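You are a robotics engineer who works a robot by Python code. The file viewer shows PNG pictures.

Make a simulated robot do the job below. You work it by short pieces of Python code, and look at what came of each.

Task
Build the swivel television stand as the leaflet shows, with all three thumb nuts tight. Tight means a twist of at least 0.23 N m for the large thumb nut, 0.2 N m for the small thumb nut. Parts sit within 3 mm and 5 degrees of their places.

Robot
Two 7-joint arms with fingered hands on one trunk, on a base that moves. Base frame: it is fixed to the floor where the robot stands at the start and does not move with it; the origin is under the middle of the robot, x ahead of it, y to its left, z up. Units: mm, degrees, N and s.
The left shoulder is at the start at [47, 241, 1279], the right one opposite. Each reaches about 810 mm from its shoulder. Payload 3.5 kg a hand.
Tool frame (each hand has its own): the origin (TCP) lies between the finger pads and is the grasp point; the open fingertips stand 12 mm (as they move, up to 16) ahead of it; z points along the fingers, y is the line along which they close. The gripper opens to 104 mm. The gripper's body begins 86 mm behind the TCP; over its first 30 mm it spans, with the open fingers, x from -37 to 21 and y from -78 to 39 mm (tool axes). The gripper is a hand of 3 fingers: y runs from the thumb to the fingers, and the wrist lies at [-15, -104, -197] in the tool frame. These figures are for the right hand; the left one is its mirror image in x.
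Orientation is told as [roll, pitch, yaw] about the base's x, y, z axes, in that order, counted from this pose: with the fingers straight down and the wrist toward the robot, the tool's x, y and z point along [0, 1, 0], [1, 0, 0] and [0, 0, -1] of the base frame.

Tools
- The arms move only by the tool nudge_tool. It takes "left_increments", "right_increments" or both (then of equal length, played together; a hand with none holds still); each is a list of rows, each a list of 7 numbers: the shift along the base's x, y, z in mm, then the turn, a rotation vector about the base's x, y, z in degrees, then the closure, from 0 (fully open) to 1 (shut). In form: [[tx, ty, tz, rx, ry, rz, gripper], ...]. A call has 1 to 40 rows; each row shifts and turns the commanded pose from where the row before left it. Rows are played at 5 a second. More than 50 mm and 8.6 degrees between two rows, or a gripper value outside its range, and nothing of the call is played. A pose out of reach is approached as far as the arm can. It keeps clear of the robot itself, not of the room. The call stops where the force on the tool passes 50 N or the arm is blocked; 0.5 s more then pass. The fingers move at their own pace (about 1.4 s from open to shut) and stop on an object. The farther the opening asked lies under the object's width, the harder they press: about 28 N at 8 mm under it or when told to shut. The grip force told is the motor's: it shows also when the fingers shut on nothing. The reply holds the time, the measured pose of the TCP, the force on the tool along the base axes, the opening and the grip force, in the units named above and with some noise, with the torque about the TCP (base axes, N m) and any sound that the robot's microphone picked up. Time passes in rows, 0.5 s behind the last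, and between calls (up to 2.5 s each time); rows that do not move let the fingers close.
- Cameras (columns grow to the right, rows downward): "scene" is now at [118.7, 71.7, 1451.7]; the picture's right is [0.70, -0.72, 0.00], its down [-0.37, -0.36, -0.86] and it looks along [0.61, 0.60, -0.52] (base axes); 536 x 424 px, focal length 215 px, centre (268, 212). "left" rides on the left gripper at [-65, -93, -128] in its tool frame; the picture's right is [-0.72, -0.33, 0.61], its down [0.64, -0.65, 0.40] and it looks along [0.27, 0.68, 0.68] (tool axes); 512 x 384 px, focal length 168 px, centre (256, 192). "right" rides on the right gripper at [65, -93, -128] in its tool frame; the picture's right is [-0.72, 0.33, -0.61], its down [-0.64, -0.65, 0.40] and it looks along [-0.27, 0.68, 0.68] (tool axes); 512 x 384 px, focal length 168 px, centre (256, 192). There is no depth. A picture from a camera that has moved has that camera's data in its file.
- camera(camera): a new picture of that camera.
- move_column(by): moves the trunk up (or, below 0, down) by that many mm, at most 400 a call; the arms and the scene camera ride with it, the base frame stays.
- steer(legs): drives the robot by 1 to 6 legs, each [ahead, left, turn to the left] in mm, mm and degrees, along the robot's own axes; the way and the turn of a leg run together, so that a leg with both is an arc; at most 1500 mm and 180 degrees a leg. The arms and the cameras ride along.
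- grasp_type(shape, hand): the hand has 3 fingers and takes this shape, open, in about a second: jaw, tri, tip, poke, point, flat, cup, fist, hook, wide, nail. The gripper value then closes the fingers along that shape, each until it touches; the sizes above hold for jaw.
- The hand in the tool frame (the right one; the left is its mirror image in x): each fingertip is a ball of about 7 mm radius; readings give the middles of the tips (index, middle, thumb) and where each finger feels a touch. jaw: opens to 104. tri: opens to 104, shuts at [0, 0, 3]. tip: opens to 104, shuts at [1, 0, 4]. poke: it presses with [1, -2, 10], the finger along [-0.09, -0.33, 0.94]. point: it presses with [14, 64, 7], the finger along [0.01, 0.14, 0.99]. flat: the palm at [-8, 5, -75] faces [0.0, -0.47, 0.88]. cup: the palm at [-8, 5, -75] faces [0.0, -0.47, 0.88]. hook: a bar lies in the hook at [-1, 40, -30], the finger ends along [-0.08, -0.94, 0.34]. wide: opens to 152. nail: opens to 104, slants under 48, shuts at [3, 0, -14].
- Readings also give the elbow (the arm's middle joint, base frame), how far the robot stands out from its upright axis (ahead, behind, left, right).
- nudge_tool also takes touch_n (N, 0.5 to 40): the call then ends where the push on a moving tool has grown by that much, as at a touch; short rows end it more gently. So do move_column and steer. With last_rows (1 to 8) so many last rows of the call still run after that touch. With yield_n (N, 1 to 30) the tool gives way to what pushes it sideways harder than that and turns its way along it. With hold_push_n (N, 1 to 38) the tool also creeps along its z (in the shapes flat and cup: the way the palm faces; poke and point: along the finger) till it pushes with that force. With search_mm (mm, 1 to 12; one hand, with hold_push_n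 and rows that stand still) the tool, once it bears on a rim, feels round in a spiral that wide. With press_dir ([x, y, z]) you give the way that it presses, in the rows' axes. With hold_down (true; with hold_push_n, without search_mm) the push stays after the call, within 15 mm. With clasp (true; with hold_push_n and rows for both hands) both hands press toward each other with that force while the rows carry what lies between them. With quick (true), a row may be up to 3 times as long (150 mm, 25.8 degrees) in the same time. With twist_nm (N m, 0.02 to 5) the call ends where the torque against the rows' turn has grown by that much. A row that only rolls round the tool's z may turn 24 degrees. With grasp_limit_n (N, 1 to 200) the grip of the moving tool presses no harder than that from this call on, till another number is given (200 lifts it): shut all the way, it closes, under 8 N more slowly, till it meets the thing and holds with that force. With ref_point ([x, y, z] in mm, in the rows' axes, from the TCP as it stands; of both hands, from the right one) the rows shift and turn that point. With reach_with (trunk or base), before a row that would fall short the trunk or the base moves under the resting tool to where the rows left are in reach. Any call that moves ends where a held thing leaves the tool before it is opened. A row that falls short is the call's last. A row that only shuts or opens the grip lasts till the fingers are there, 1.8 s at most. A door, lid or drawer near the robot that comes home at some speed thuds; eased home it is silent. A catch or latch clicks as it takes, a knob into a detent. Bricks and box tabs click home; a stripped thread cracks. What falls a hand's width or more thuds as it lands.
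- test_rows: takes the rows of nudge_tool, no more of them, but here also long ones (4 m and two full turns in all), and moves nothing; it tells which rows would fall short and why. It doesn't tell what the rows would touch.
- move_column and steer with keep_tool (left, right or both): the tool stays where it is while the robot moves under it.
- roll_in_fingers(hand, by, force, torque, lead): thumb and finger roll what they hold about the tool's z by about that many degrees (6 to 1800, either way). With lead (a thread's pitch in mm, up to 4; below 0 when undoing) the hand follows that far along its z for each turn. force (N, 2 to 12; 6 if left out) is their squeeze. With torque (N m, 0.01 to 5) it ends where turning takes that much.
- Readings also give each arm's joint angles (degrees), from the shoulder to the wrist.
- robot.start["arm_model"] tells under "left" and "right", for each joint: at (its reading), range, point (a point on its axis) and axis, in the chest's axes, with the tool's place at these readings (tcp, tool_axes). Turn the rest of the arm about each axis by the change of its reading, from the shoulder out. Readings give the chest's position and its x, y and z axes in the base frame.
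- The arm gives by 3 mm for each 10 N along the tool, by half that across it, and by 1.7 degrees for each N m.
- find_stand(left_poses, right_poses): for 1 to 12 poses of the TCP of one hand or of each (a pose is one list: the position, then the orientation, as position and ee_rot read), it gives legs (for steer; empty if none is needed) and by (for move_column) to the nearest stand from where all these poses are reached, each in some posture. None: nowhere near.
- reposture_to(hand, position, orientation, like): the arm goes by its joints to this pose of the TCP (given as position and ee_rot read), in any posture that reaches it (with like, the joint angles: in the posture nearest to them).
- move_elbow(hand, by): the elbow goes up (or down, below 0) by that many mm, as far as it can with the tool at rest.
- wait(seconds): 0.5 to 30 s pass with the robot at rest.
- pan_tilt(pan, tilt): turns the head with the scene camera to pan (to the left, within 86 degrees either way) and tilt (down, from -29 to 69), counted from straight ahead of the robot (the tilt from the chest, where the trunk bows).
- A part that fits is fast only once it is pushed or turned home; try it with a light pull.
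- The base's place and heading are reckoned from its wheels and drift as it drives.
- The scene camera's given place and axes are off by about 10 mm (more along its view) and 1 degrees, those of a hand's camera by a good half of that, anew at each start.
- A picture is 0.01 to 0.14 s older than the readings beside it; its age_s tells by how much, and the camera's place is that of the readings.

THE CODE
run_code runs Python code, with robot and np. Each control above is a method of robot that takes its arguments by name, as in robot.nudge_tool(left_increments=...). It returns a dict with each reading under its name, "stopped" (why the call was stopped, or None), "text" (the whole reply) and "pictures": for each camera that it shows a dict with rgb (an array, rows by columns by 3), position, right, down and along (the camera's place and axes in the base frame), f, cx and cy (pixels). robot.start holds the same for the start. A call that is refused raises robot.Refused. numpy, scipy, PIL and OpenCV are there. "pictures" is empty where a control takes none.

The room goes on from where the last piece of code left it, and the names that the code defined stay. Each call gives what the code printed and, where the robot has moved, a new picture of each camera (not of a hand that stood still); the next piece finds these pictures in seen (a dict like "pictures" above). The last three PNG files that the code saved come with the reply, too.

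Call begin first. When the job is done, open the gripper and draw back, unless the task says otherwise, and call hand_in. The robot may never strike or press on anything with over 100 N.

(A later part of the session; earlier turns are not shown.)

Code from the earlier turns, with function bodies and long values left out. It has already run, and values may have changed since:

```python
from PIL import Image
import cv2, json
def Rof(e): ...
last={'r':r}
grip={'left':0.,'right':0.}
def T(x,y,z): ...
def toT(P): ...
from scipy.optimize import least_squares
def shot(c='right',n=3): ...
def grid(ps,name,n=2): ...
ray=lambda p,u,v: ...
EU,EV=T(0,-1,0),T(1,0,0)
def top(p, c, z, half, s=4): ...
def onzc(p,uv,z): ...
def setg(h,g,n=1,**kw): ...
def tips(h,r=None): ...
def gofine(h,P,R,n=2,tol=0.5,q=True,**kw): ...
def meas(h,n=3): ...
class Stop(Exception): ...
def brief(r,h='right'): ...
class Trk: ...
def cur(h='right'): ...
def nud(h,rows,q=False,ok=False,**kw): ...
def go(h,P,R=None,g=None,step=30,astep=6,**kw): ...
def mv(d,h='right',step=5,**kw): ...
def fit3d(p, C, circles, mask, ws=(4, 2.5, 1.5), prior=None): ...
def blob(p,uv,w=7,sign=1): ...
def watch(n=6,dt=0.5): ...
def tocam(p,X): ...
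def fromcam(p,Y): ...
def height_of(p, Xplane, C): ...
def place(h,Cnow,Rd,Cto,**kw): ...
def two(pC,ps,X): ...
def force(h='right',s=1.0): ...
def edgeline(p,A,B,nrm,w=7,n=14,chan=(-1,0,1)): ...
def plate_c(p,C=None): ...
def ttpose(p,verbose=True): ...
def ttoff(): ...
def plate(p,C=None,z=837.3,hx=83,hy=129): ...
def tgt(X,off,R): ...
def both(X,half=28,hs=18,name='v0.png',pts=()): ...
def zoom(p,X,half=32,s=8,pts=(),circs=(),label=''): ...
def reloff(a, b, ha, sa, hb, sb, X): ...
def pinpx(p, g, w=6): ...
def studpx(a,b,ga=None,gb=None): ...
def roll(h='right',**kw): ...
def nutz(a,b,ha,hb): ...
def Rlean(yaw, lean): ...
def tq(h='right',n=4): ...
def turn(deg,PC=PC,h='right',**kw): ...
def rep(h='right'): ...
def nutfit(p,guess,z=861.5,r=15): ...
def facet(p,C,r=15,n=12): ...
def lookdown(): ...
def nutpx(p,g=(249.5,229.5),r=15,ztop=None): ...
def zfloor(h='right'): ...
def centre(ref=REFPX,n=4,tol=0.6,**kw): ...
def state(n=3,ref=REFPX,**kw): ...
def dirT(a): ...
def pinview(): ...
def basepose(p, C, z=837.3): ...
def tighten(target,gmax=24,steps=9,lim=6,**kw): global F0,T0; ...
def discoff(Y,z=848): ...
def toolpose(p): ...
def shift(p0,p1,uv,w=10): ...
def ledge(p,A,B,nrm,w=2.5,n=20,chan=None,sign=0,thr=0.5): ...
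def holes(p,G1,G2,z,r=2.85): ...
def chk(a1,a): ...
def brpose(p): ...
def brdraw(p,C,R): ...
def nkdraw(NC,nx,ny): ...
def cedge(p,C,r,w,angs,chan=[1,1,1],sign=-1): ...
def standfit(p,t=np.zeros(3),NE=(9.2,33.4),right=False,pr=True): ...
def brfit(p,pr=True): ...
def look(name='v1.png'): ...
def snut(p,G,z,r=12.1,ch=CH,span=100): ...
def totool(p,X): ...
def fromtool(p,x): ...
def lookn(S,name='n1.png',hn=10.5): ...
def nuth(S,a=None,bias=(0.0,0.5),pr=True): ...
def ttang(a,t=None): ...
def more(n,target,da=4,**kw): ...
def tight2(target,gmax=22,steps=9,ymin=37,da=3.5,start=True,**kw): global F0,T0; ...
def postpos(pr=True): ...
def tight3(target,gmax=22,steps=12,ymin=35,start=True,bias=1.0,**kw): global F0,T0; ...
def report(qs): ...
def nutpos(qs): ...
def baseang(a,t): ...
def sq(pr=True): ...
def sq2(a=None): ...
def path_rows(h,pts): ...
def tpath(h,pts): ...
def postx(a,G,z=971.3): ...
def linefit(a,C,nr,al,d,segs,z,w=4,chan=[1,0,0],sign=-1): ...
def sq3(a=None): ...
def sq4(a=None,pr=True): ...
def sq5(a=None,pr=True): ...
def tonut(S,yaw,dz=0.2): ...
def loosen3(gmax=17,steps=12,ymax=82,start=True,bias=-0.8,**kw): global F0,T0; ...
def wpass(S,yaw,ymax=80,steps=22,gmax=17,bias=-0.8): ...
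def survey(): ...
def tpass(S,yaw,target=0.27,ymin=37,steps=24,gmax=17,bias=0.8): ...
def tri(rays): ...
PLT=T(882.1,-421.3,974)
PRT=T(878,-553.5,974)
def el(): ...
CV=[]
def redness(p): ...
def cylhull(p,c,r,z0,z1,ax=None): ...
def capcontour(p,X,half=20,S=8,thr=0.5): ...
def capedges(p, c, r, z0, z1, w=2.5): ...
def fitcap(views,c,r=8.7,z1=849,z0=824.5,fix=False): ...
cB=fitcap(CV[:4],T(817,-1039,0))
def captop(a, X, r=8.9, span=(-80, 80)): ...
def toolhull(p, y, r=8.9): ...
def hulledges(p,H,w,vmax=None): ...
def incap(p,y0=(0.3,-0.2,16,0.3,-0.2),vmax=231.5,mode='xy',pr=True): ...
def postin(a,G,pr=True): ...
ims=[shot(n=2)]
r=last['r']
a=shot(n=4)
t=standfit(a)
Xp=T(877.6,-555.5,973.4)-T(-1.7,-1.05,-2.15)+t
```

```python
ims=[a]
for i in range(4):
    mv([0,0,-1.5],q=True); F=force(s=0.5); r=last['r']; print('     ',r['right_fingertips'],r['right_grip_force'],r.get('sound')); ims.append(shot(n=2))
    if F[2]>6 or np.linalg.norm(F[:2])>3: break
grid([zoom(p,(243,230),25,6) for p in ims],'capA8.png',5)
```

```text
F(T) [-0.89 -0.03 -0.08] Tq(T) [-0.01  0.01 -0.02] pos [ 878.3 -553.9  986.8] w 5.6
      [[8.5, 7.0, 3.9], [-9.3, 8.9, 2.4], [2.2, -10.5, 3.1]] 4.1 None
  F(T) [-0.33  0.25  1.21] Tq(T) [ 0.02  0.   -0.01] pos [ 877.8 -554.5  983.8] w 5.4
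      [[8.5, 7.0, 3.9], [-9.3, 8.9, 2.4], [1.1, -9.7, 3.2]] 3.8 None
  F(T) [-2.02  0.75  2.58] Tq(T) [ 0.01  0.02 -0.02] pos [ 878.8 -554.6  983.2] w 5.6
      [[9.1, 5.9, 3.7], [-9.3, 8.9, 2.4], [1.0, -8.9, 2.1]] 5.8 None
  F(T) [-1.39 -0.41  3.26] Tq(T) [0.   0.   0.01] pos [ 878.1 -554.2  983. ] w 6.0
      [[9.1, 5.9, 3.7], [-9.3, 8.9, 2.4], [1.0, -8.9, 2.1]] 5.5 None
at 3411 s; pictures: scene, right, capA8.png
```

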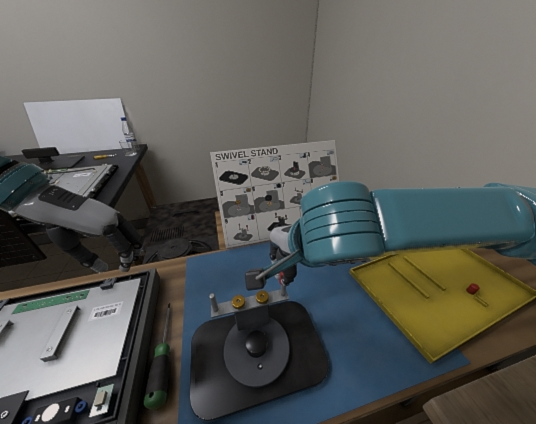

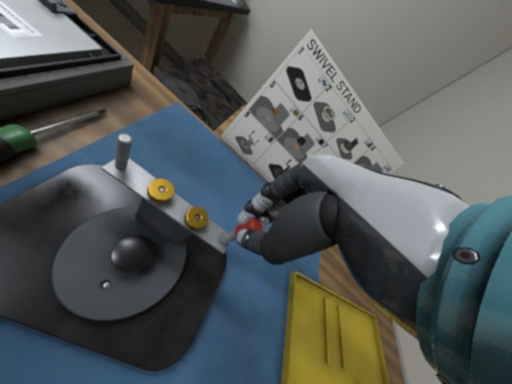

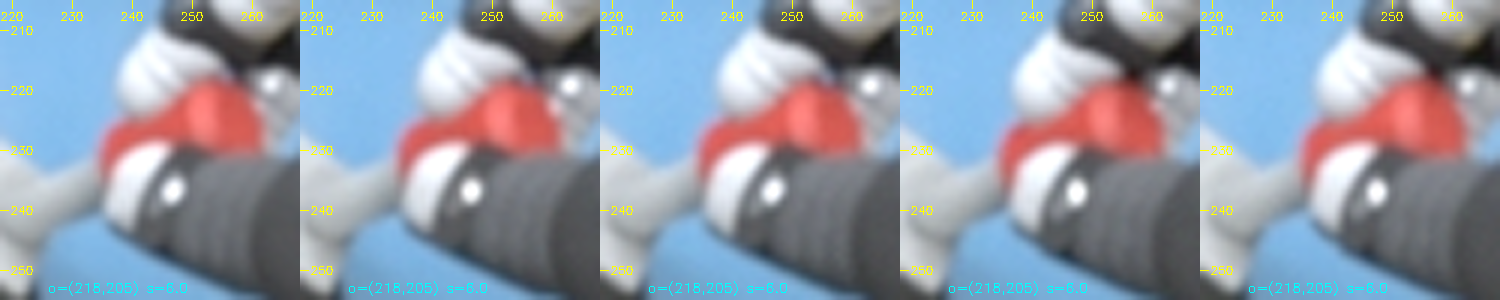

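```python
ims=[ims[-1]]
for i in range(8):
    d=np.clip(0.3*F[:2],-0.6,0.6)
    mv([d[0],d[1],-1.5],q=True); F=force(s=0.5); r=last['r']; print('     ',r['right_fingertips'],r['right_grip_force'],[l for l in r['text'].split('\n') if 'sound' in l or 'click' in l]); ims.append(shot(n=2))
    if F[2]>7 or np.linalg.norm(F[:2])>3.5: break
grid([zoom(p,(243,230),25,6) for p in ims],'capA9.png',5)
```

```text
F(T) [-1.34 -0.37  5.52] Tq(T) [-0.   -0.01  0.02] pos [ 877.6 -553.9  982. ] w 6.0
      [[9.1, 5.9, 3.7], [-9.3, 8.9, 2.4], [1.0, -10.0, 1.9]] 5.9 []
  F(T) [-1.41 -0.24  5.46] Tq(T) [ 0.02 -0.01  0.  ] pos [ 878.  -553.7  981.4] w 6.0
      [[8.9, 7.0, 4.3], [-9.3, 8.9, 2.4], [1.6, -9.6, 2.3]] 5.9 []
  F(T) [-1.34  0.84  5.98] Tq(T) [ 0.01  0.02 -0.03] pos [ 877.4 -553.8  980.4] w 6.1
      [[8.9, 7.0, 4.3], [-9.3, 8.9, 2.4], [1.0, -9.3, 2.3]] 5.6 []
  F(T) [-1.55  1.21  6.01] Tq(T) [ 0.    0.   -0.01] pos [ 877.  -554.5  977.5] w 6.1
      [[8.9, 7.0, 4.3], [-9.3, 8.9, 2.4], [1.3, -9.7, 2.2]] 6.0 []
  F(T) [-1.61  0.45  4.27] Tq(T) [-0.04 -0.03  0.01] pos [ 876.9 -553.6  976.9] w 6.1
      [[8.9, 7.0, 4.3], [-9.3, 8.9, 2.4], [1.3, -9.7, 2.2]] 6.2 []
  F(T) [ 0.05 -0.29  3.17] Tq(T) [-0.01 -0.01  0.  ] pos [ 876.7 -552.3  974.7] w 5.8
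      [[8.9, 7.0, 4.3], [-9.3, 8.9, 2.4], [1.3, -9.7, 2.2]] 6.1 []
  F(T) [0.13 1.13 3.63] Tq(T) [-0.01 -0.05  0.01] pos [ 876.6 -552.4  973.2] w 5.8
      [[8.9, 7.0, 4.3], [-9.3, 8.9, 2.4], [1.3, -9.7, 2.2]] 6.3 []
  F(T) [-1.01  0.07  2.68] Tq(T) [-0.02 -0.02 -0.01] pos [ 875.6 -553.7  970.1] w 5.7
      [[8.9, 7.0, 4.3], [-9.3, 8.9, 2.4], [1.3, -9.7, 2.2]] 5.7 []
at 3419 s; pictures: scene, right, capA9.png
```

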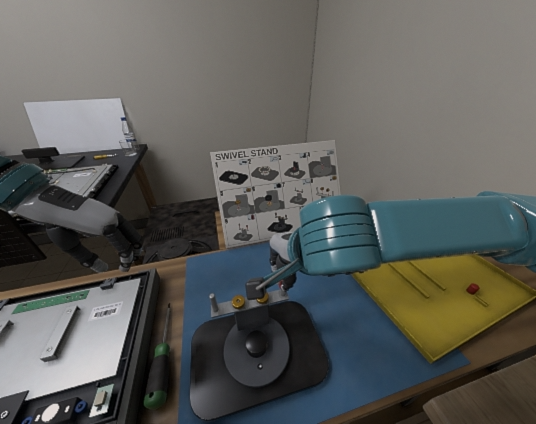

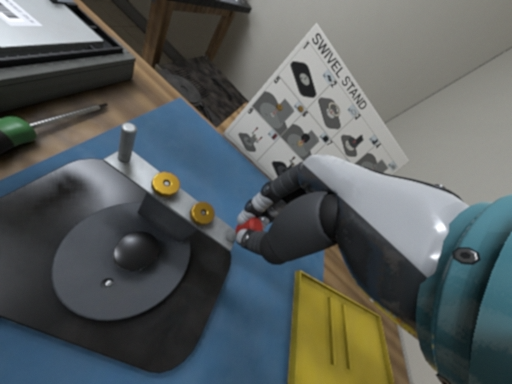

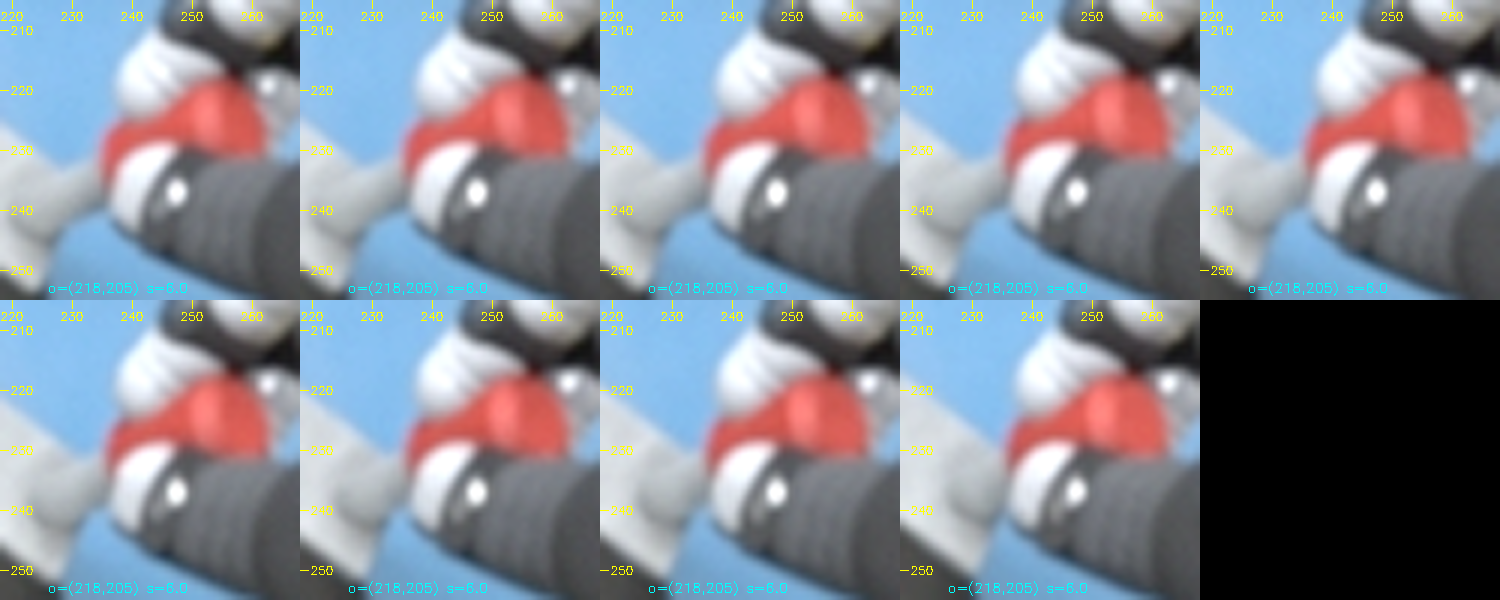

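```python
ims=[ims[-1]]
for i in range(5):
    d=np.clip(0.3*F[:2],-0.6,0.6)
    mv([d[0],d[1],-1.2],q=True); F=force(s=0.5); r=last['r']; print('     ',r['right_fingertips'],r['right_grip_force'],[l for l in r['text'].split('\n') if 'sound' in l or 'click' in l]); ims.append(shot(n=2))
    if F[2]>9 or np.linalg.norm(F[:2])>3.5: break
grid([zoom(p,(243,230),25,6) for p in ims],'capA10.png',3)
```

```text
F(T) [ 0.69 -0.58  2.66] Tq(T) [-0.03 -0.01 -0.01] pos [ 875.8 -554.9  968.8] w 5.7
      [[8.9, 7.0, 4.3], [-9.3, 8.9, 2.4], [0.6, -8.5, 2.3]] 5.8 []
  F(T) [-0.74  1.13  3.85] Tq(T) [ 0.03 -0.04  0.01] pos [ 876.4 -555.   969.2] w 5.7
      [[8.9, 7.0, 4.3], [-9.3, 8.9, 2.4], [0.6, -8.5, 2.3]] 6.0 []
  F(T) [-0.09  0.49  4.66] Tq(T) [-0.01 -0.05 -0.01] pos [ 876.6 -554.9  969.1] w 5.7
      [[8.9, 7.0, 4.3], [-9.3, 8.9, 2.4], [0.6, -8.5, 2.3]] 6.1 []
  F(T) [ 0.21 -0.14  5.01] Tq(T) [ 0.01 -0.03 -0.02] pos [ 875.9 -554.4  967. ] w 5.7
      [[8.9, 7.0, 4.3], [-9.3, 8.9, 2.4], [0.6, -8.5, 2.3]] 6.3 []
  F(T) [-0.2  -0.35  6.69] Tq(T) [-0.01 -0.05 -0.01] pos [ 876.9 -553.8  966.1] w 5.8
      [[8.9, 7.0, 4.3], [-9.3, 8.9, 2.4], [0.6, -8.5, 2.3]] 6.2 []
at 3424 s; pictures: scene, right, capA10.png
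```

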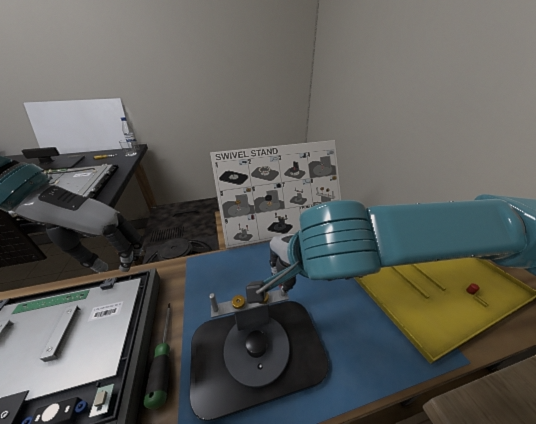

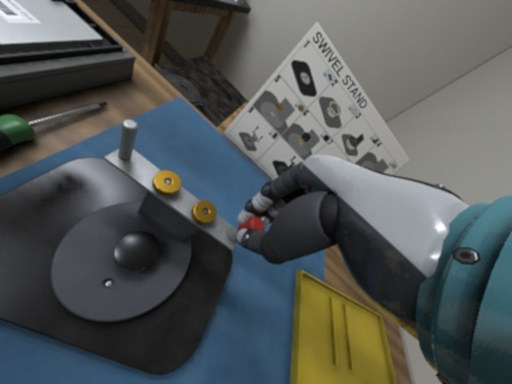

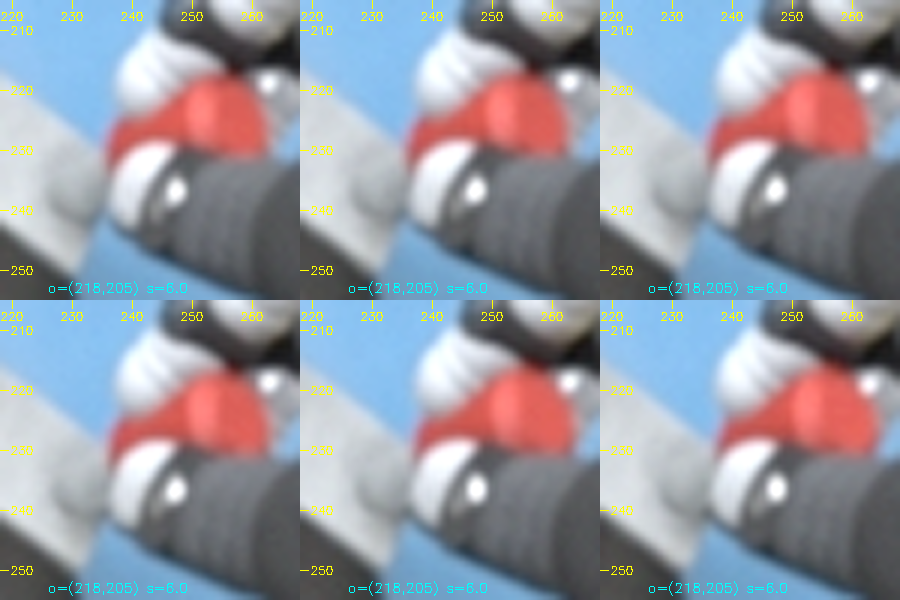

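```python
ims=[shot(n=2)]
for i in range(8):
    mv([0,0,0.8],q=True); F=force(s=0.5); ims.append(shot(n=1))
    if F[2]<-1.2: break
pull=ims[-1]
if F[2]<-0.5: mv([0,0,-0.8],q=True); force(s=0.5)
setg('right',0.8,4,grasp_limit_n=6); force(s=0.5)
setg('right',0.66,3,grasp_limit_n=6); force(s=0.5)
b=shot(n=3)
P,R=cur(); go('right',np.r_[P[:2],1005],R,step=6,touch_n=2,q=True); robot.wait(seconds=0.5)
c=shot(n=3)
grid([zoom(p,(243,230),28,6) for p in (ims[0],pull,b,c)],'capA11.png',4)
```

```text
F(T) [-0.91 -0.28  5.08] Tq(T) [-0.02 -0.02  0.02] pos [ 876.9 -553.8  966.3] w 5.7
  F(T) [-0.64  0.01  5.04] Tq(T) [-0.    0.02 -0.01] pos [ 876.9 -553.8  966.3] w 5.7
  F(T) [-0.57 -0.02  3.61] Tq(T) [-0.01  0.01  0.01] pos [ 876.9 -553.8  966.6] w 5.7
  F(T) [-0.36  0.33  0.91] Tq(T) [-0.02 -0.    0.04] pos [ 876.3 -552.8  967.7] w 5.8
  F(T) [0.18 0.23 0.86] Tq(T) [0.08 0.02 0.  ] pos [ 876.3 -552.7  967.9] w 5.6
  F(T) [0.03 0.26 0.08] Tq(T) [-0.01  0.   -0.01] pos [ 876.1 -553.5  968.7] w 5.6
  F(T) [-0.05  0.46 -0.33] Tq(T) [0.01 0.01 0.  ] pos [ 876.  -553.   968.6] w 5.6
  F(T) [-0.18  0.33  0.19] Tq(T) [-0.03 -0.02  0.01] pos [ 874.8 -554.2  970.5] w 3.9
g 0.8 w 20.4 gf 0.0 [[9.0, 18.1, 4.1], [-9.5, 17.2, 3.9], [-0.2, -18.9, 3.1]] F [-0.5, 0.6, 0.5]
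  F(T) [-0.16 -0.06 -0.22] Tq(T) [ 0.01 -0.02 -0.01] pos [ 874.9 -554.2  970.5] w 20.4
g 0.66 w 35.5 gf 0.1 [[9.7, 24.3, 4.6], [-9.3, 24.5, 3.7], [0.1, -26.1, 3.6]] F [-0.3, 0.1, 0.2]
  F(T) [-0.2   0.31 -0.15] Tq(T) [-0.04 -0.    0.  ] pos [ 874.9 -554.2  970.5] w 35.5
at 3437 s; pictures: scene, right, capA11.png
```

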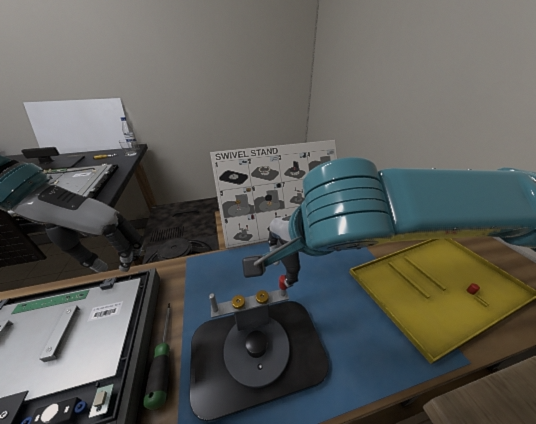

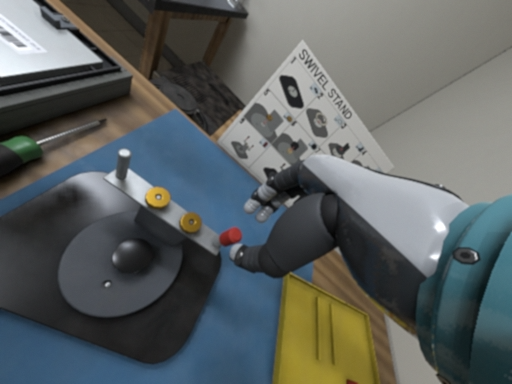

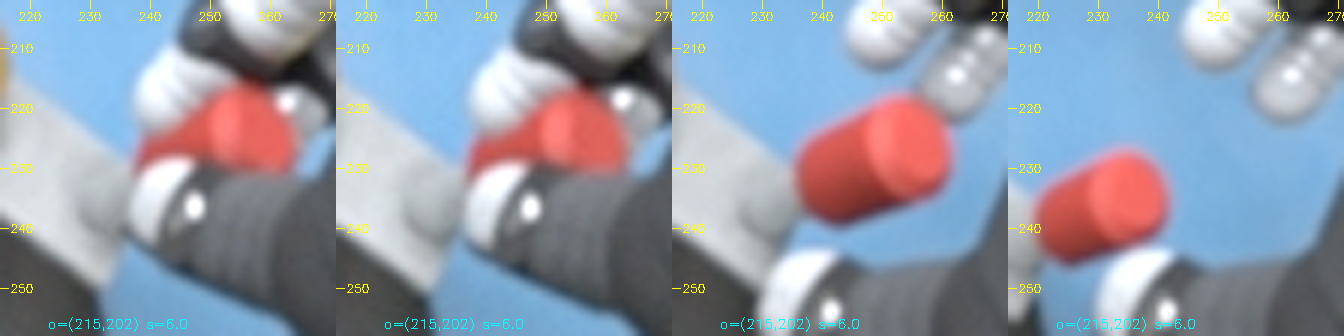

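```python
ims=[]
for q in (CV[0],CV[1],CV[2],CV[3]):
    im=top(q,(800,-1035),829,45,5); im=im['rgb'] if isinstance(im,dict) else np.array(im); ims.append(im)
print(ims[0].shape, toT(EU),toT(EV))
grid(ims,'rails.png',2)
```

```text
(450, 450, 3) [ 0. -1.  0.] [1. 0. 0.]
at 3437 s; pictures: rails.png
```

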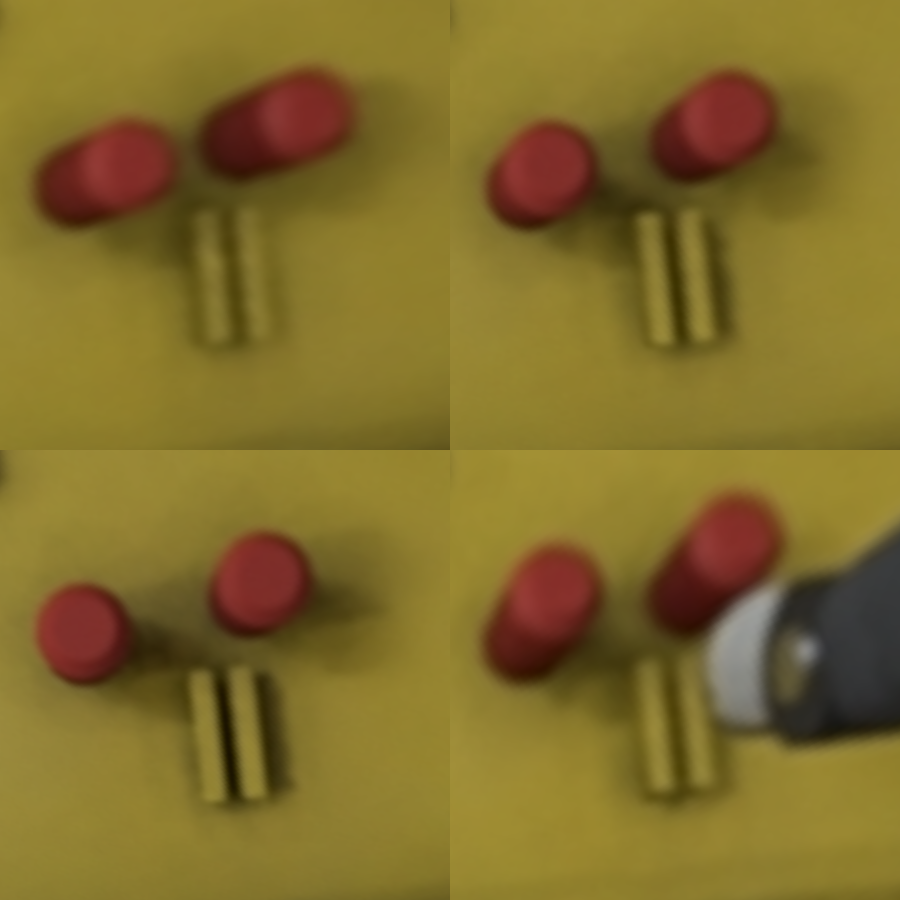

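```python
B=np.r_[cB[:2],0]
for yaw in (5,15,95):
    R=Rof([0,0,yaw]); P=tgt(B,[0,0.3,0],R)
    print(yaw,tpath('right',[(T(850,-700,1020),Rof([0,0,58])),(T(830,-900,1010),Rof([0,0,(58+yaw)/2])),(np.r_[P[:2],930],R),(np.r_[P[:2],840],R)]))
go('right',T(870,-620,1020),Rof([0,0,58]),step=20,q=True)
go('right',T(830,-900,1010),Rof([0,0,32]),step=30,q=True); el()
R=Rof([0,0,5]); P=tgt(B,[0,0.3,0],R)
go('right',np.r_[P[:2],930],R,step=25,q=True); el()
go('right',np.r_[P[:2],866],R,step=10,touch_n=3,q=True); el(); robot.wait(seconds=0.5)
a=shot(n=3); c=fitcap([a],cB[:2],8.9,846,fix=True); X=np.r_[c[:2],846]; print('tool',totool(a,X).round(1))
Image.fromarray(zoom(a,(245,230),35,10,circs=[(X,8.9),(X-[0,0,21.5],8.9)])).save('capB1.png')
```

```text
5 (15, 'every row is in reach')
15 (15, 'every row is in reach')
95 (15, 'every row is in reach')
   elbow [ 479. -973. 1157.] joints [95.8, 78.2, -75.8, 121.9, 64.2, -78.5, 57.0]
   elbow [ 464. -972. 1145.] joints [85.3, 79.6, -79.2, 103.0, 52.4, -72.1, 69.2]
   elbow [ 472. -974. 1133.] joints [82.5, 77.5, -87.8, 100.0, 46.7, -63.2, 76.0]
cap [  818.6 -1038.3   846. ] r 8.90 mad 0.19 60
tool [ 0.7 -1.9 20.2]
at 3446 s; pictures: scene, right, capB1.png
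```

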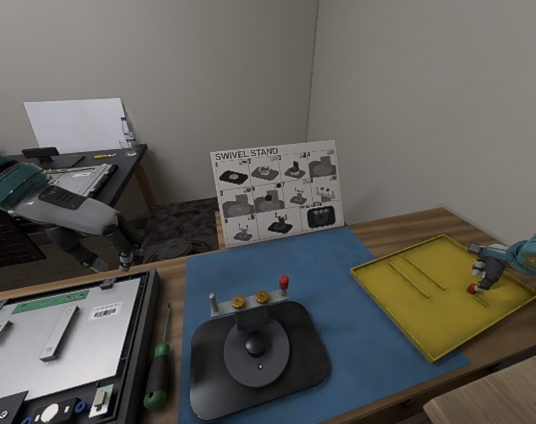

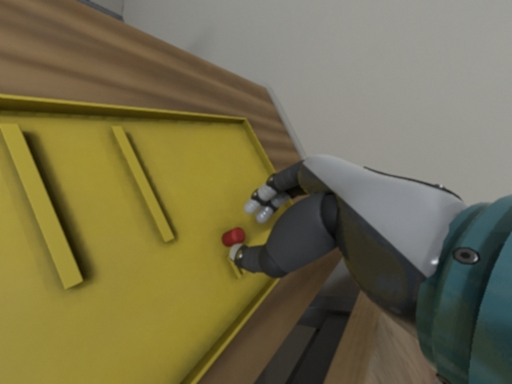

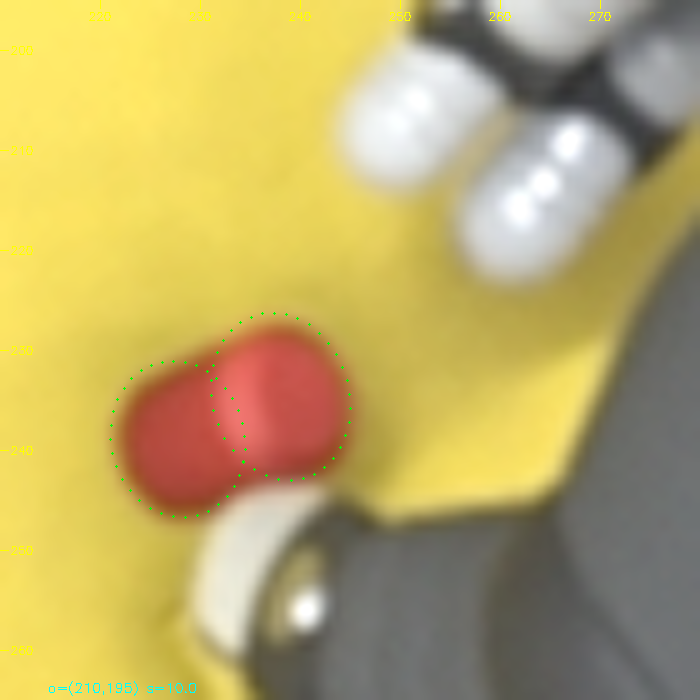

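```python
R=cur()[1]
mv(R@np.array([0.3,-2.0,0])*[1,1,0],q=True)
mv([0,0,-24.5],step=4,touch_n=2,q=True); force(s=0.5)
g0=shot(n=3); y=incap(g0,(0.5,0,16,0.5,0),vmax=None); incap(g0,(0.5,0,16,0.5,0),vmax=None,mode='tilt')
Image.fromarray(zoom(g0,(250,228),35,10,circs=[(fromtool(g0,y[:3]),8.9),(fromtool(g0,[y[3],y[4],-5]),8.9)])).save('capB2.png')
```

```text
F(T) [-0.54 -0.07  0.22] Tq(T) [0.01 0.01 0.02] pos [  817.6 -1037.3   840.8] w 35.5
in hand [ 0.18 -0.47 16.    0.18 -0.47] mad 0.16 75
in hand [ 0.27 -0.77 16.   -0.03  0.19] mad 0.15 77
at 3449 s; pictures: scene, right, capB2.png
```

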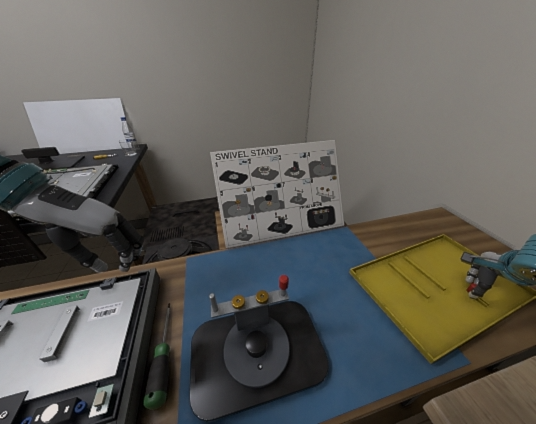

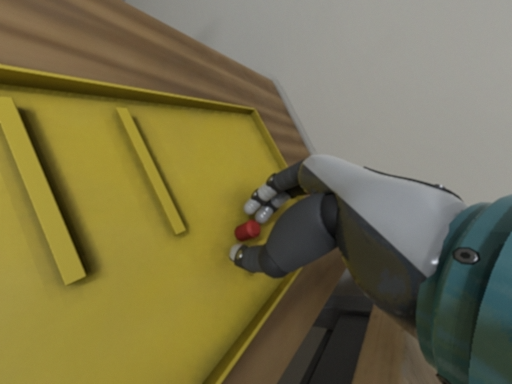

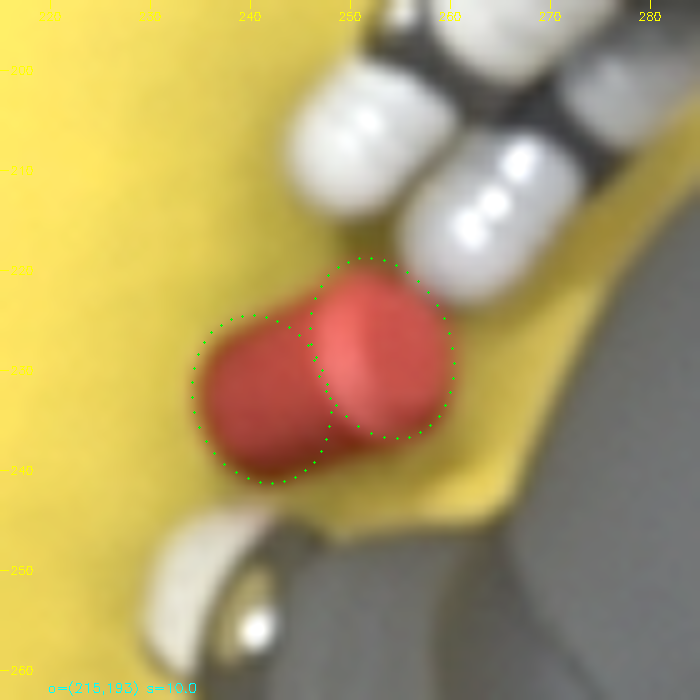

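```python
setg('right',0.76,3,grasp_limit_n=6)
r=setg('right',1.0,8,grasp_limit_n=6); print(r.get('right_touch')); force(s=0.5)
g1=shot(n=2)
mv([0,0,30],step=6,q=True); force(s=0.5)
g2=shot(n=2); print(last['r'].get('right_touch'),last['r']['right_fingertips']); incap(g2,mode='tilt')
assert last['r']['right_grip_width']>5
P,R=cur(); go('right',np.r_[P[:2],930],R,step=20,q=True)
go('right',T(830,-900,1022),Rof([0,0,32]),step=30,q=True)
R=Rof([0,0,58]); go('right',T(860,-640,1022),R,step=30,q=True); el()
P=tgt(PLT,[0.3,-0.2,0],R); P[2]=1018
go('right',P,R,step=25,q=True); el(); force(s=0.5)
a=shot(n=4); X,x=postin(a,PLT); y=incap(a,mode='tilt')
grid([zoom(g1,(245,230),30,8),zoom(g2,(245,230),30,8),zoom(a,(236,234),30,8,circs=[(X,4.8),(X-[0,0,47],5),(fromtool(a,y[:3]),8.9),(fromtool(a,[y[3],y[4],-5]),8.9)])],'capB3.png',3)
```

```text
g 0.76 w 23.8 gf 0.0 [[8.3, 20.3, 4.4], [-9.6, 18.9, 4.3], [0.0, -20.8, 3.0]] F [0.0, 0.1, 0.1]
g 1.0 w 10.5 gf 4.2 [[9.4, 9.9, 4.0], [-7.9, 12.2, 3.8], [0.4, -13.4, 3.4]] F [-0.9, -0.1, 0.3]
[[6.0, 5.9, 3.9], [-6.5, 7.2, 4.5], [-0.3, -8.1, 3.1]]
  F(T) [-0.08  0.04 -0.01] Tq(T) [-0.02  0.03 -0.01] pos [  817.5 -1037.3   840.8] w 11.2
  F(T) [ 0.25 -0.07 -0.1 ] Tq(T) [-0.04 -0.03  0.02] pos [  817.2 -1037.    871.8] w 11.2
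[[6.1, 5.9, 2.8], [-6.6, 7.3, 4.0], [-0.9, -7.6, 3.0]] [[9.4, 9.9, 4.0], [-8.9, 11.7, 3.8], [0.4, -13.4, 3.4]]
in hand [ 0.13 -1.7  16.    0.4  -1.23] mad 0.08 42
   elbow [ 653. -904. 1170.] joints [100.8, 41.4, -77.6, 130.5, 63.4, -89.6, 73.5]
   elbow [ 760. -708. 1195.] joints [105.8, -2.0, -84.1, 105.8, 60.4, -96.0, 91.9]
  F(T) [ 0.3  -0.16 -0.04] Tq(T) [-0.01  0.02  0.01] pos [ 883.8 -420.6 1017.4] w 10.2
post tool [ 0.13 -2.89 43.22] T [ 881.  -420.9  976.7] t [-0.8  1.8  1.2]
in hand [-0.04 -1.82 16.    1.34 -1.32] mad 0.26 41
at 3463 s; pictures: scene, right, capB3.png
```

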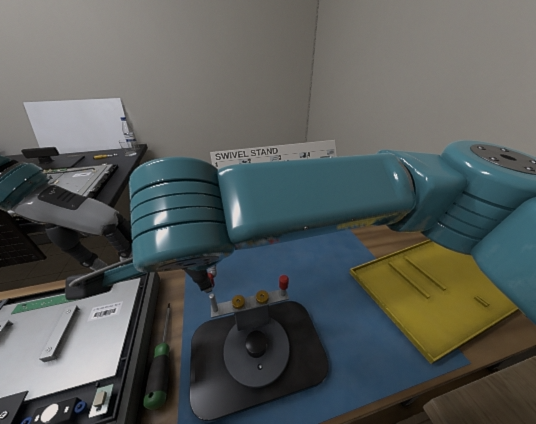

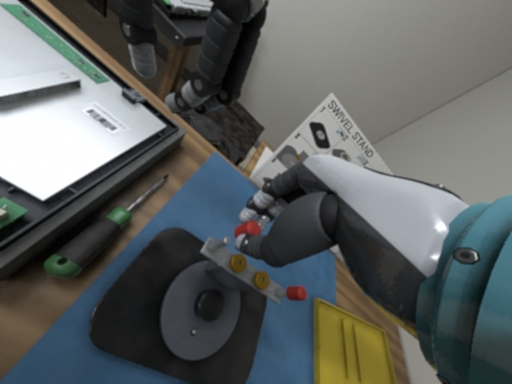

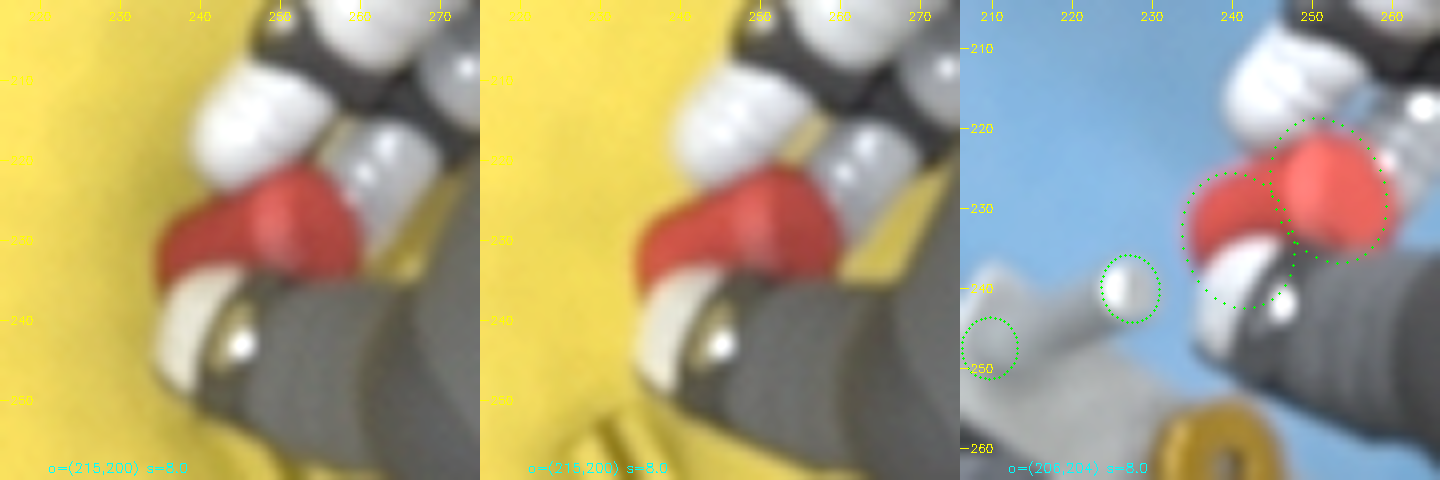

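```python
for i in range(3):
    d=x[:2]-y[:2]
    if np.abs(d).max()<0.6: break
    mv(cur()[1]@np.r_[d*0.9,0]*[1,1,0],q=True); robot.wait(seconds=0.5)
    a=shot(n=3); X,x=postin(a,PLT); y=incap(a,mode='tilt')
mv([0,0,-(x[2]-16-4)],step=4,q=True,touch_n=2); force(s=0.5)
ims=[shot(n=2)]
for i in range(8):
    mv([0,0,-1.3],q=True); F=force(s=0.5); ims.append(shot(n=1))
    if F[2]>1.5 or np.linalg.norm(F[:2])>2.5: break
incap(ims[-1],mode='tilt')
grid([zoom(p,(240,232),28,7) for p in (ims[0],ims[len(ims)//2],ims[-1])],'capB4.png',3)
```

```text
post tool [ 0.58 -2.14 43.29] T [ 881.5 -421.1  976.6] t [-0.1  1.6  1.1]
in hand [-0.06 -1.8  16.    1.38 -1.33] mad 0.27 41
post tool [ 0.33 -2.21 41.98] T [ 880.1 -420.7  975.7] t [-1.4  2.2  0.2]
in hand [-0.11 -1.98 16.    1.65 -1.03] mad 0.21 41
  F(T) [-0.04  0.03 -0.16] Tq(T) [0.02 0.   0.  ] pos [ 882.  -421.6  995.7] w 9.0
  F(T) [ 0.16 -0.29 -0.05] Tq(T) [-0.01  0.02 -0.01] pos [ 882.2 -420.   994.6] w 9.0
  F(T) [-0.36 -0.22  0.11] Tq(T) [-0.03  0.01  0.  ] pos [ 880.9 -420.1  992.9] w 10.8
  F(T) [ 0.54  0.   -0.14] Tq(T) [ 0.01 -0.    0.01] pos [ 880.2 -420.1  991.6] w 11.0
  F(T) [ 0.2  -0.25  1.28] Tq(T) [-0.01 -0.05 -0.02] pos [ 880.9 -421.4  991.5] w 10.1
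  F(T) [ 0.57 -0.13  0.21] Tq(T) [-0.02 -0.05  0.03] pos [ 878.7 -421.   988.7] w 10.1
  F(T) [ 0.24 -0.19  0.05] Tq(T) [0.02 0.01 0.  ] pos [ 879.5 -420.7  988.4] w 10.1
  F(T) [ 0.02  0.15 -0.07] Tq(T) [ 0.    0.01 -0.01] pos [ 881.8 -420.2  986.8] w 10.1
  F(T) [ 1.14 -0.54  0.36] Tq(T) [-0.   -0.06  0.04] pos [ 880.5 -420.9  986.8] w 7.9
in hand [ 0.22 -1.83 16.    0.64  0.61] mad 0.11 43
at 3476 s; pictures: scene, right, capB4.png
```

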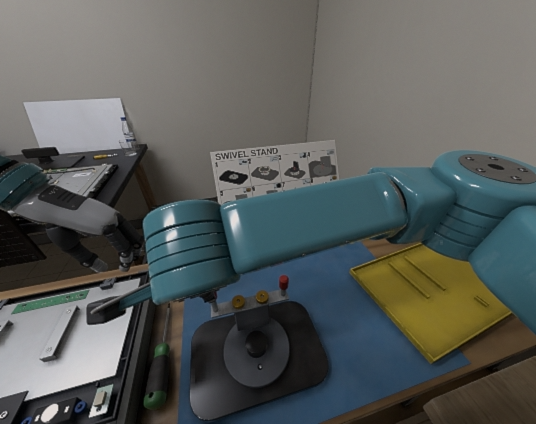

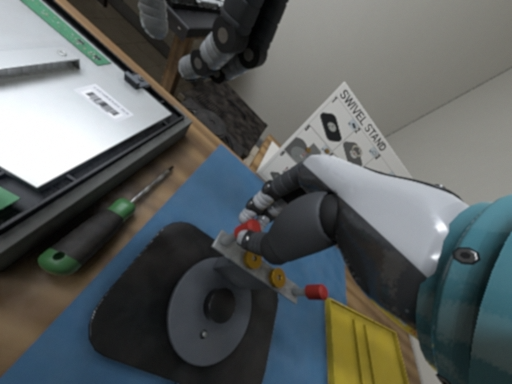

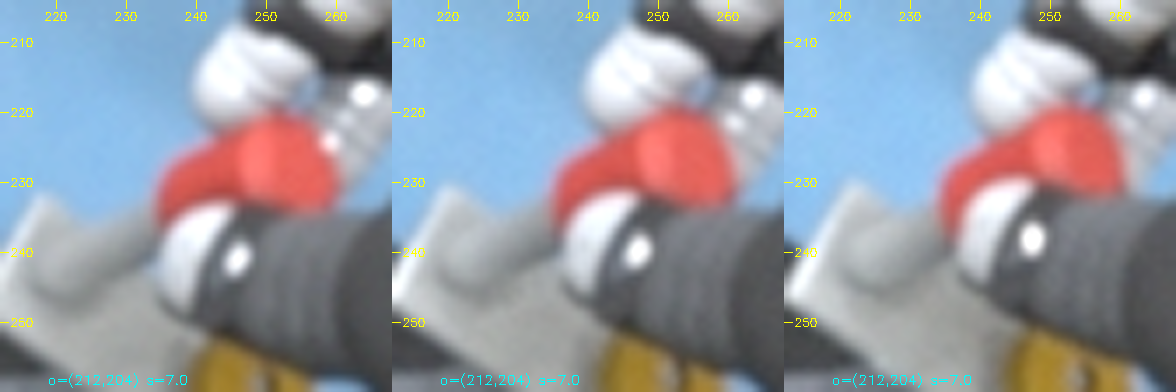

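```python
ims=[ims[-1]]
for i in range(16):
    d=np.clip(0.3*F[:2],-0.6,0.6)
    mv([d[0],d[1],-1.6],q=True); F=force(s=0.5); r=last['r']; s=[l for l in r['text'].split('\n') if 'sound' in l or 'click' in l]
    if s: print(s)
    ims.append(shot(n=1))
    if F[2]>7 or np.linalg.norm(F[:2])>3.5 or r['right_position'][2]<967: break
grid([zoom(p,(243,230),25,6) for p in ims[::2]+[ims[-1]]],'capB5.png',5)
```

```text
F(T) [ 0.84 -0.13  1.33] Tq(T) [-0.02 -0.02  0.01] pos [ 882.  -420.5  982.9] w 6.6
  F(T) [0.39 0.14 2.36] Tq(T) [ 0.02 -0.02  0.02] pos [ 880.6 -420.7  983.1] w 6.5
  F(T) [-0.09 -0.19  1.72] Tq(T) [ 0.04 -0.    0.01] pos [ 882.4 -421.4  980.9] w 6.4
  F(T) [0.2  0.65 2.25] Tq(T) [ 0.05 -0.02 -0.03] pos [ 882.4 -420.6  979.1] w 6.4
  F(T) [-0.32 -0.35  3.34] Tq(T) [ 0.   -0.04 -0.04] pos [ 880.7 -421.4  976.9] w 6.5
  F(T) [ 0.08 -0.17  2.8 ] Tq(T) [-0.01 -0.02 -0.01] pos [ 880.9 -421.8  976.1] w 6.5
  F(T) [-0.21 -0.34  3.21] Tq(T) [-0.01 -0.02  0.01] pos [ 881.  -419.6  974.6] w 6.5
  F(T) [-0.2   0.19  2.4 ] Tq(T) [-0.02 -0.04  0.02] pos [ 881.3 -420.6  972.5] w 6.6
  F(T) [0.76 0.12 1.48] Tq(T) [ 0.03 -0.04  0.  ] pos [ 882.5 -420.3  971.3] w 7.5
  F(T) [-0.87 -0.27  3.88] Tq(T) [-0.03 -0.03  0.  ] pos [ 882.  -420.8  970.7] w 7.5
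  F(T) [-0.9  -0.3   5.79] Tq(T) [ 0.01 -0.    0.01] pos [ 881.1 -419.9  969.4] w 7.5
  F(T) [-0.68  0.5   5.74] Tq(T) [-0.03 -0.01  0.  ] pos [ 881.3 -421.1  967.9] w 6.1
  F(T) [-0.25 -0.23  5.88] Tq(T) [-0.02 -0.   -0.02] pos [ 880.5 -422.5  967. ] w 5.8
  F(T) [-1.45 -0.01  4.96] Tq(T) [-0.04  0.    0.02] pos [ 881.1 -420.6  965.4] w 6.4
at 3490 s; pictures: scene, right, capB5.png
```

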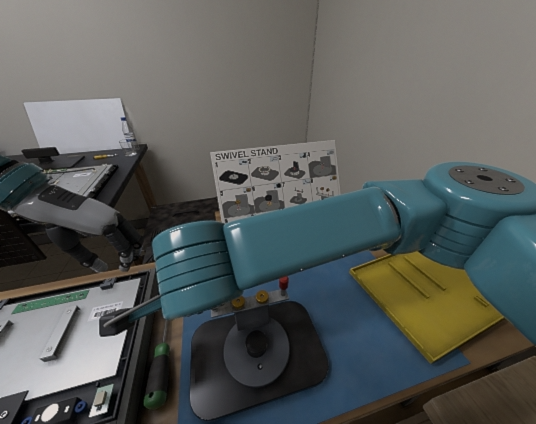

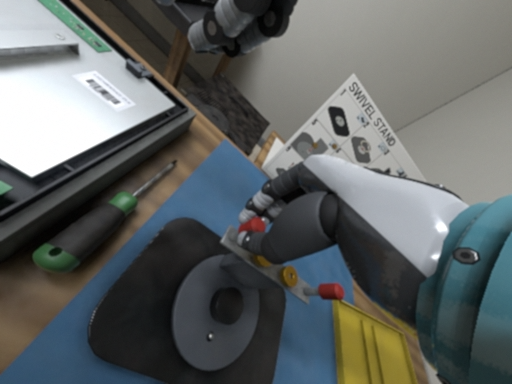

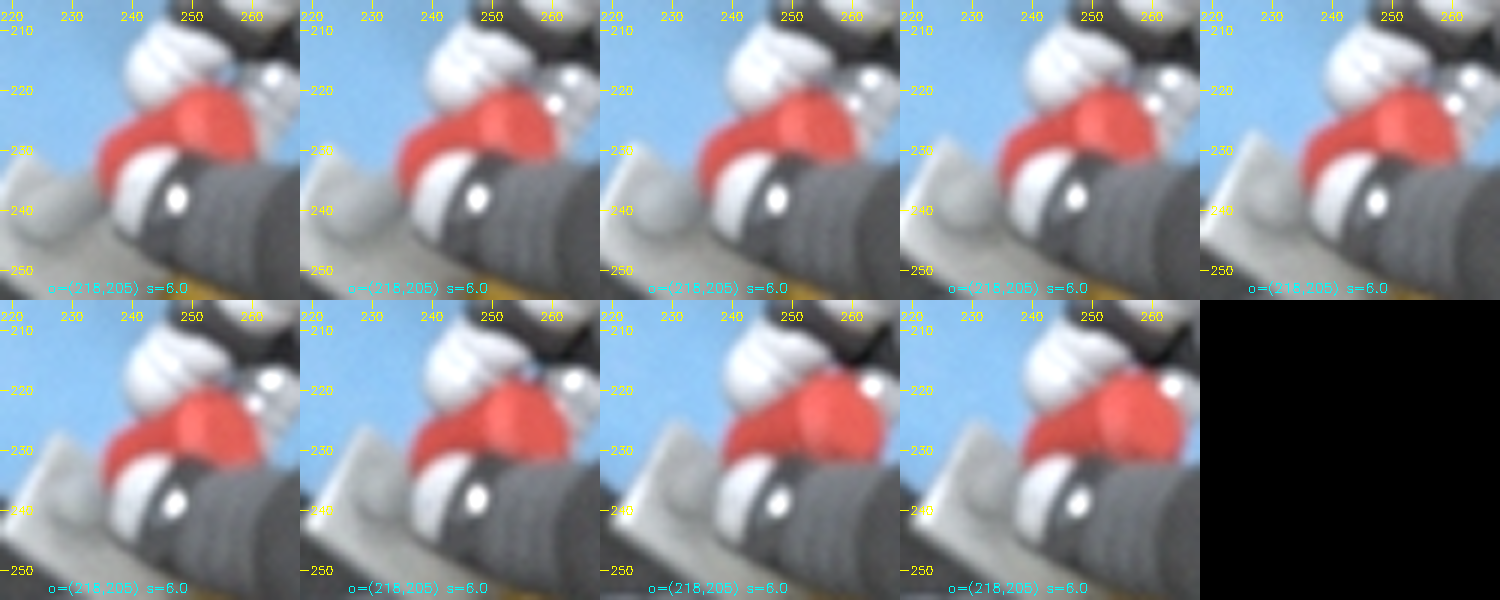

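```python
mv([0,0,1.5],q=True); force(s=0.5)
setg('right',0.8,4,grasp_limit_n=6); force(s=0.5)
setg('right',0.66,3,grasp_limit_n=6)
b=shot(n=3)
P,R=cur(); go('right',np.r_[P[:2],1012],R,step=6,touch_n=2,q=True)
def capviews():
    V=[]
    for (x,y,z,yaw) in [(900,-450,1012,58),(860,-470,1012,58),(910,-515,1012,58),(860,-590,1012,58)]:
        go('right',T(x,y,z),Rof([0,0,yaw]),step=15,q=True); robot.wait(seconds=0.5); V.append(shot(n=4))
    return V
KV=capviews()
ims=[]
for q in KV:
    ims+=[zoom(q,S-[0,0,18],28,6) for S in (PLT,PRT)]
grid(ims[0::2]+ims[1::2],'capsOn.png',4)
```

```text
F(T) [-0.02  0.68  3.76] Tq(T) [-0.03 -0.02  0.01] pos [ 879.8 -420.7  965. ] w 6.5
g 0.8 w 21.1 gf 0.0 [[8.8, 17.0, 4.3], [-8.9, 17.4, 4.1], [-1.4, -17.7, 3.0]] F [-0.3, 0.0, 0.0]
  F(T) [-0.   -0.07  0.2 ] Tq(T) [-0.01 -0.01  0.  ] pos [ 881.4 -422.8  964.1] w 21.1
g 0.66 w 35.3 gf 0.0 [[9.1, 24.4, 4.0], [-8.2, 24.5, 4.7], [0.5, -25.3, 3.4]] F [0.4, -1.0, -0.1]
at 3504 s; pictures: scene, right, capsOn.png
```

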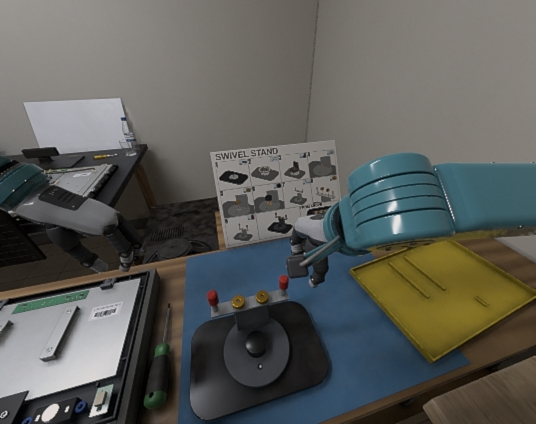

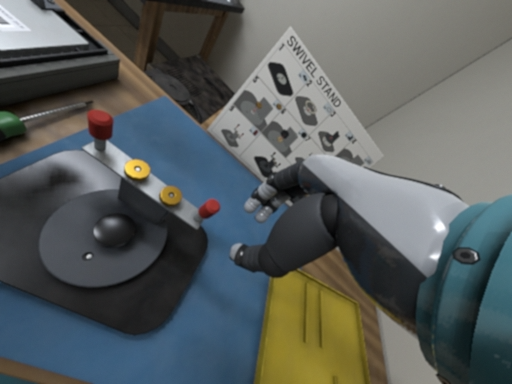

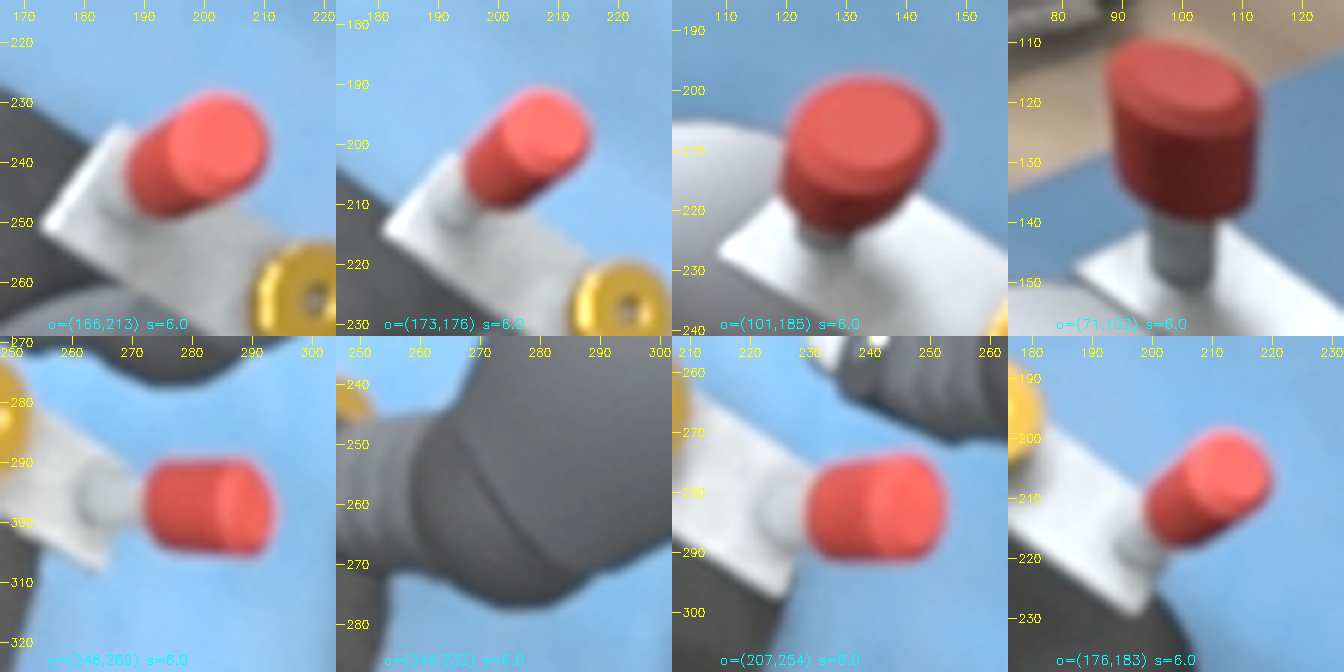

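```python
PLM=T(882.4,-421.7,975.5); PRM=T(878.4,-553.6,975.5)
def capz(V):
    for nm,S,idx in (('L',PLM,(0,1,2,3)),('R',PRM,(0,2,3))):
        Q=[]
        for i in idx:
            q=dict(V[i]); t=standfit(q,pr=False); q['position']=np.array(q['position'])-t; Q.append(q)
        x=np.r_[S[:2],978.,21.]
        for w in (4,3,2.5):
            E=[capedges(p,x[:2],8.9,x[2]-x[3],x[2],w) for p in Q]
            res=lambda y: np.concatenate([[cv2.pointPolygonTest(H,(float(a),float(b)),True) for a,b in e] for p,e in zip(Q,E) for H in [cylhull(p,y[:2],8.9,y[2]-(y[3]-900),y[2])]])
            s=least_squares(res,x+[0,0,0,900],loss='soft_l1',f_scale=0.4,diff_step=1e-4); x=s.x-[0,0,0,900]
        print(nm,toT(x[:3]).round(1),'h %.1f bottom %.1f'%(x[3],x[2]-x[3]),'mad %.2f'%np.median(np.abs(s.fun)),len(s.fun))
capz(KV)
go('right',T(865,-560,1030),Rof([0,0,58]),step=15,q=True)
r=robot.grasp_type(shape='poke',hand='right'); last['r']=r; grip['right']=0; print(r['right_fingertips'],r['right_grip_width'])
a=shot(n=2)
Image.fromarray(zoom(a,(250,225),60,7)).save('poke1.png')
```

```text
L [ 882.5 -423.   978.6] h 20.2 bottom 958.4 mad 0.40 236
R [ 879.3 -554.9  977.3] h 20.8 bottom 956.5 mad 0.28 180
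[[1.9, 6.3, 5.3], [-8.6, -2.9, -43.5], [10.7, 3.2, -39.2]] 0.0
at 3506 s; pictures: scene, right, poke1.png
```

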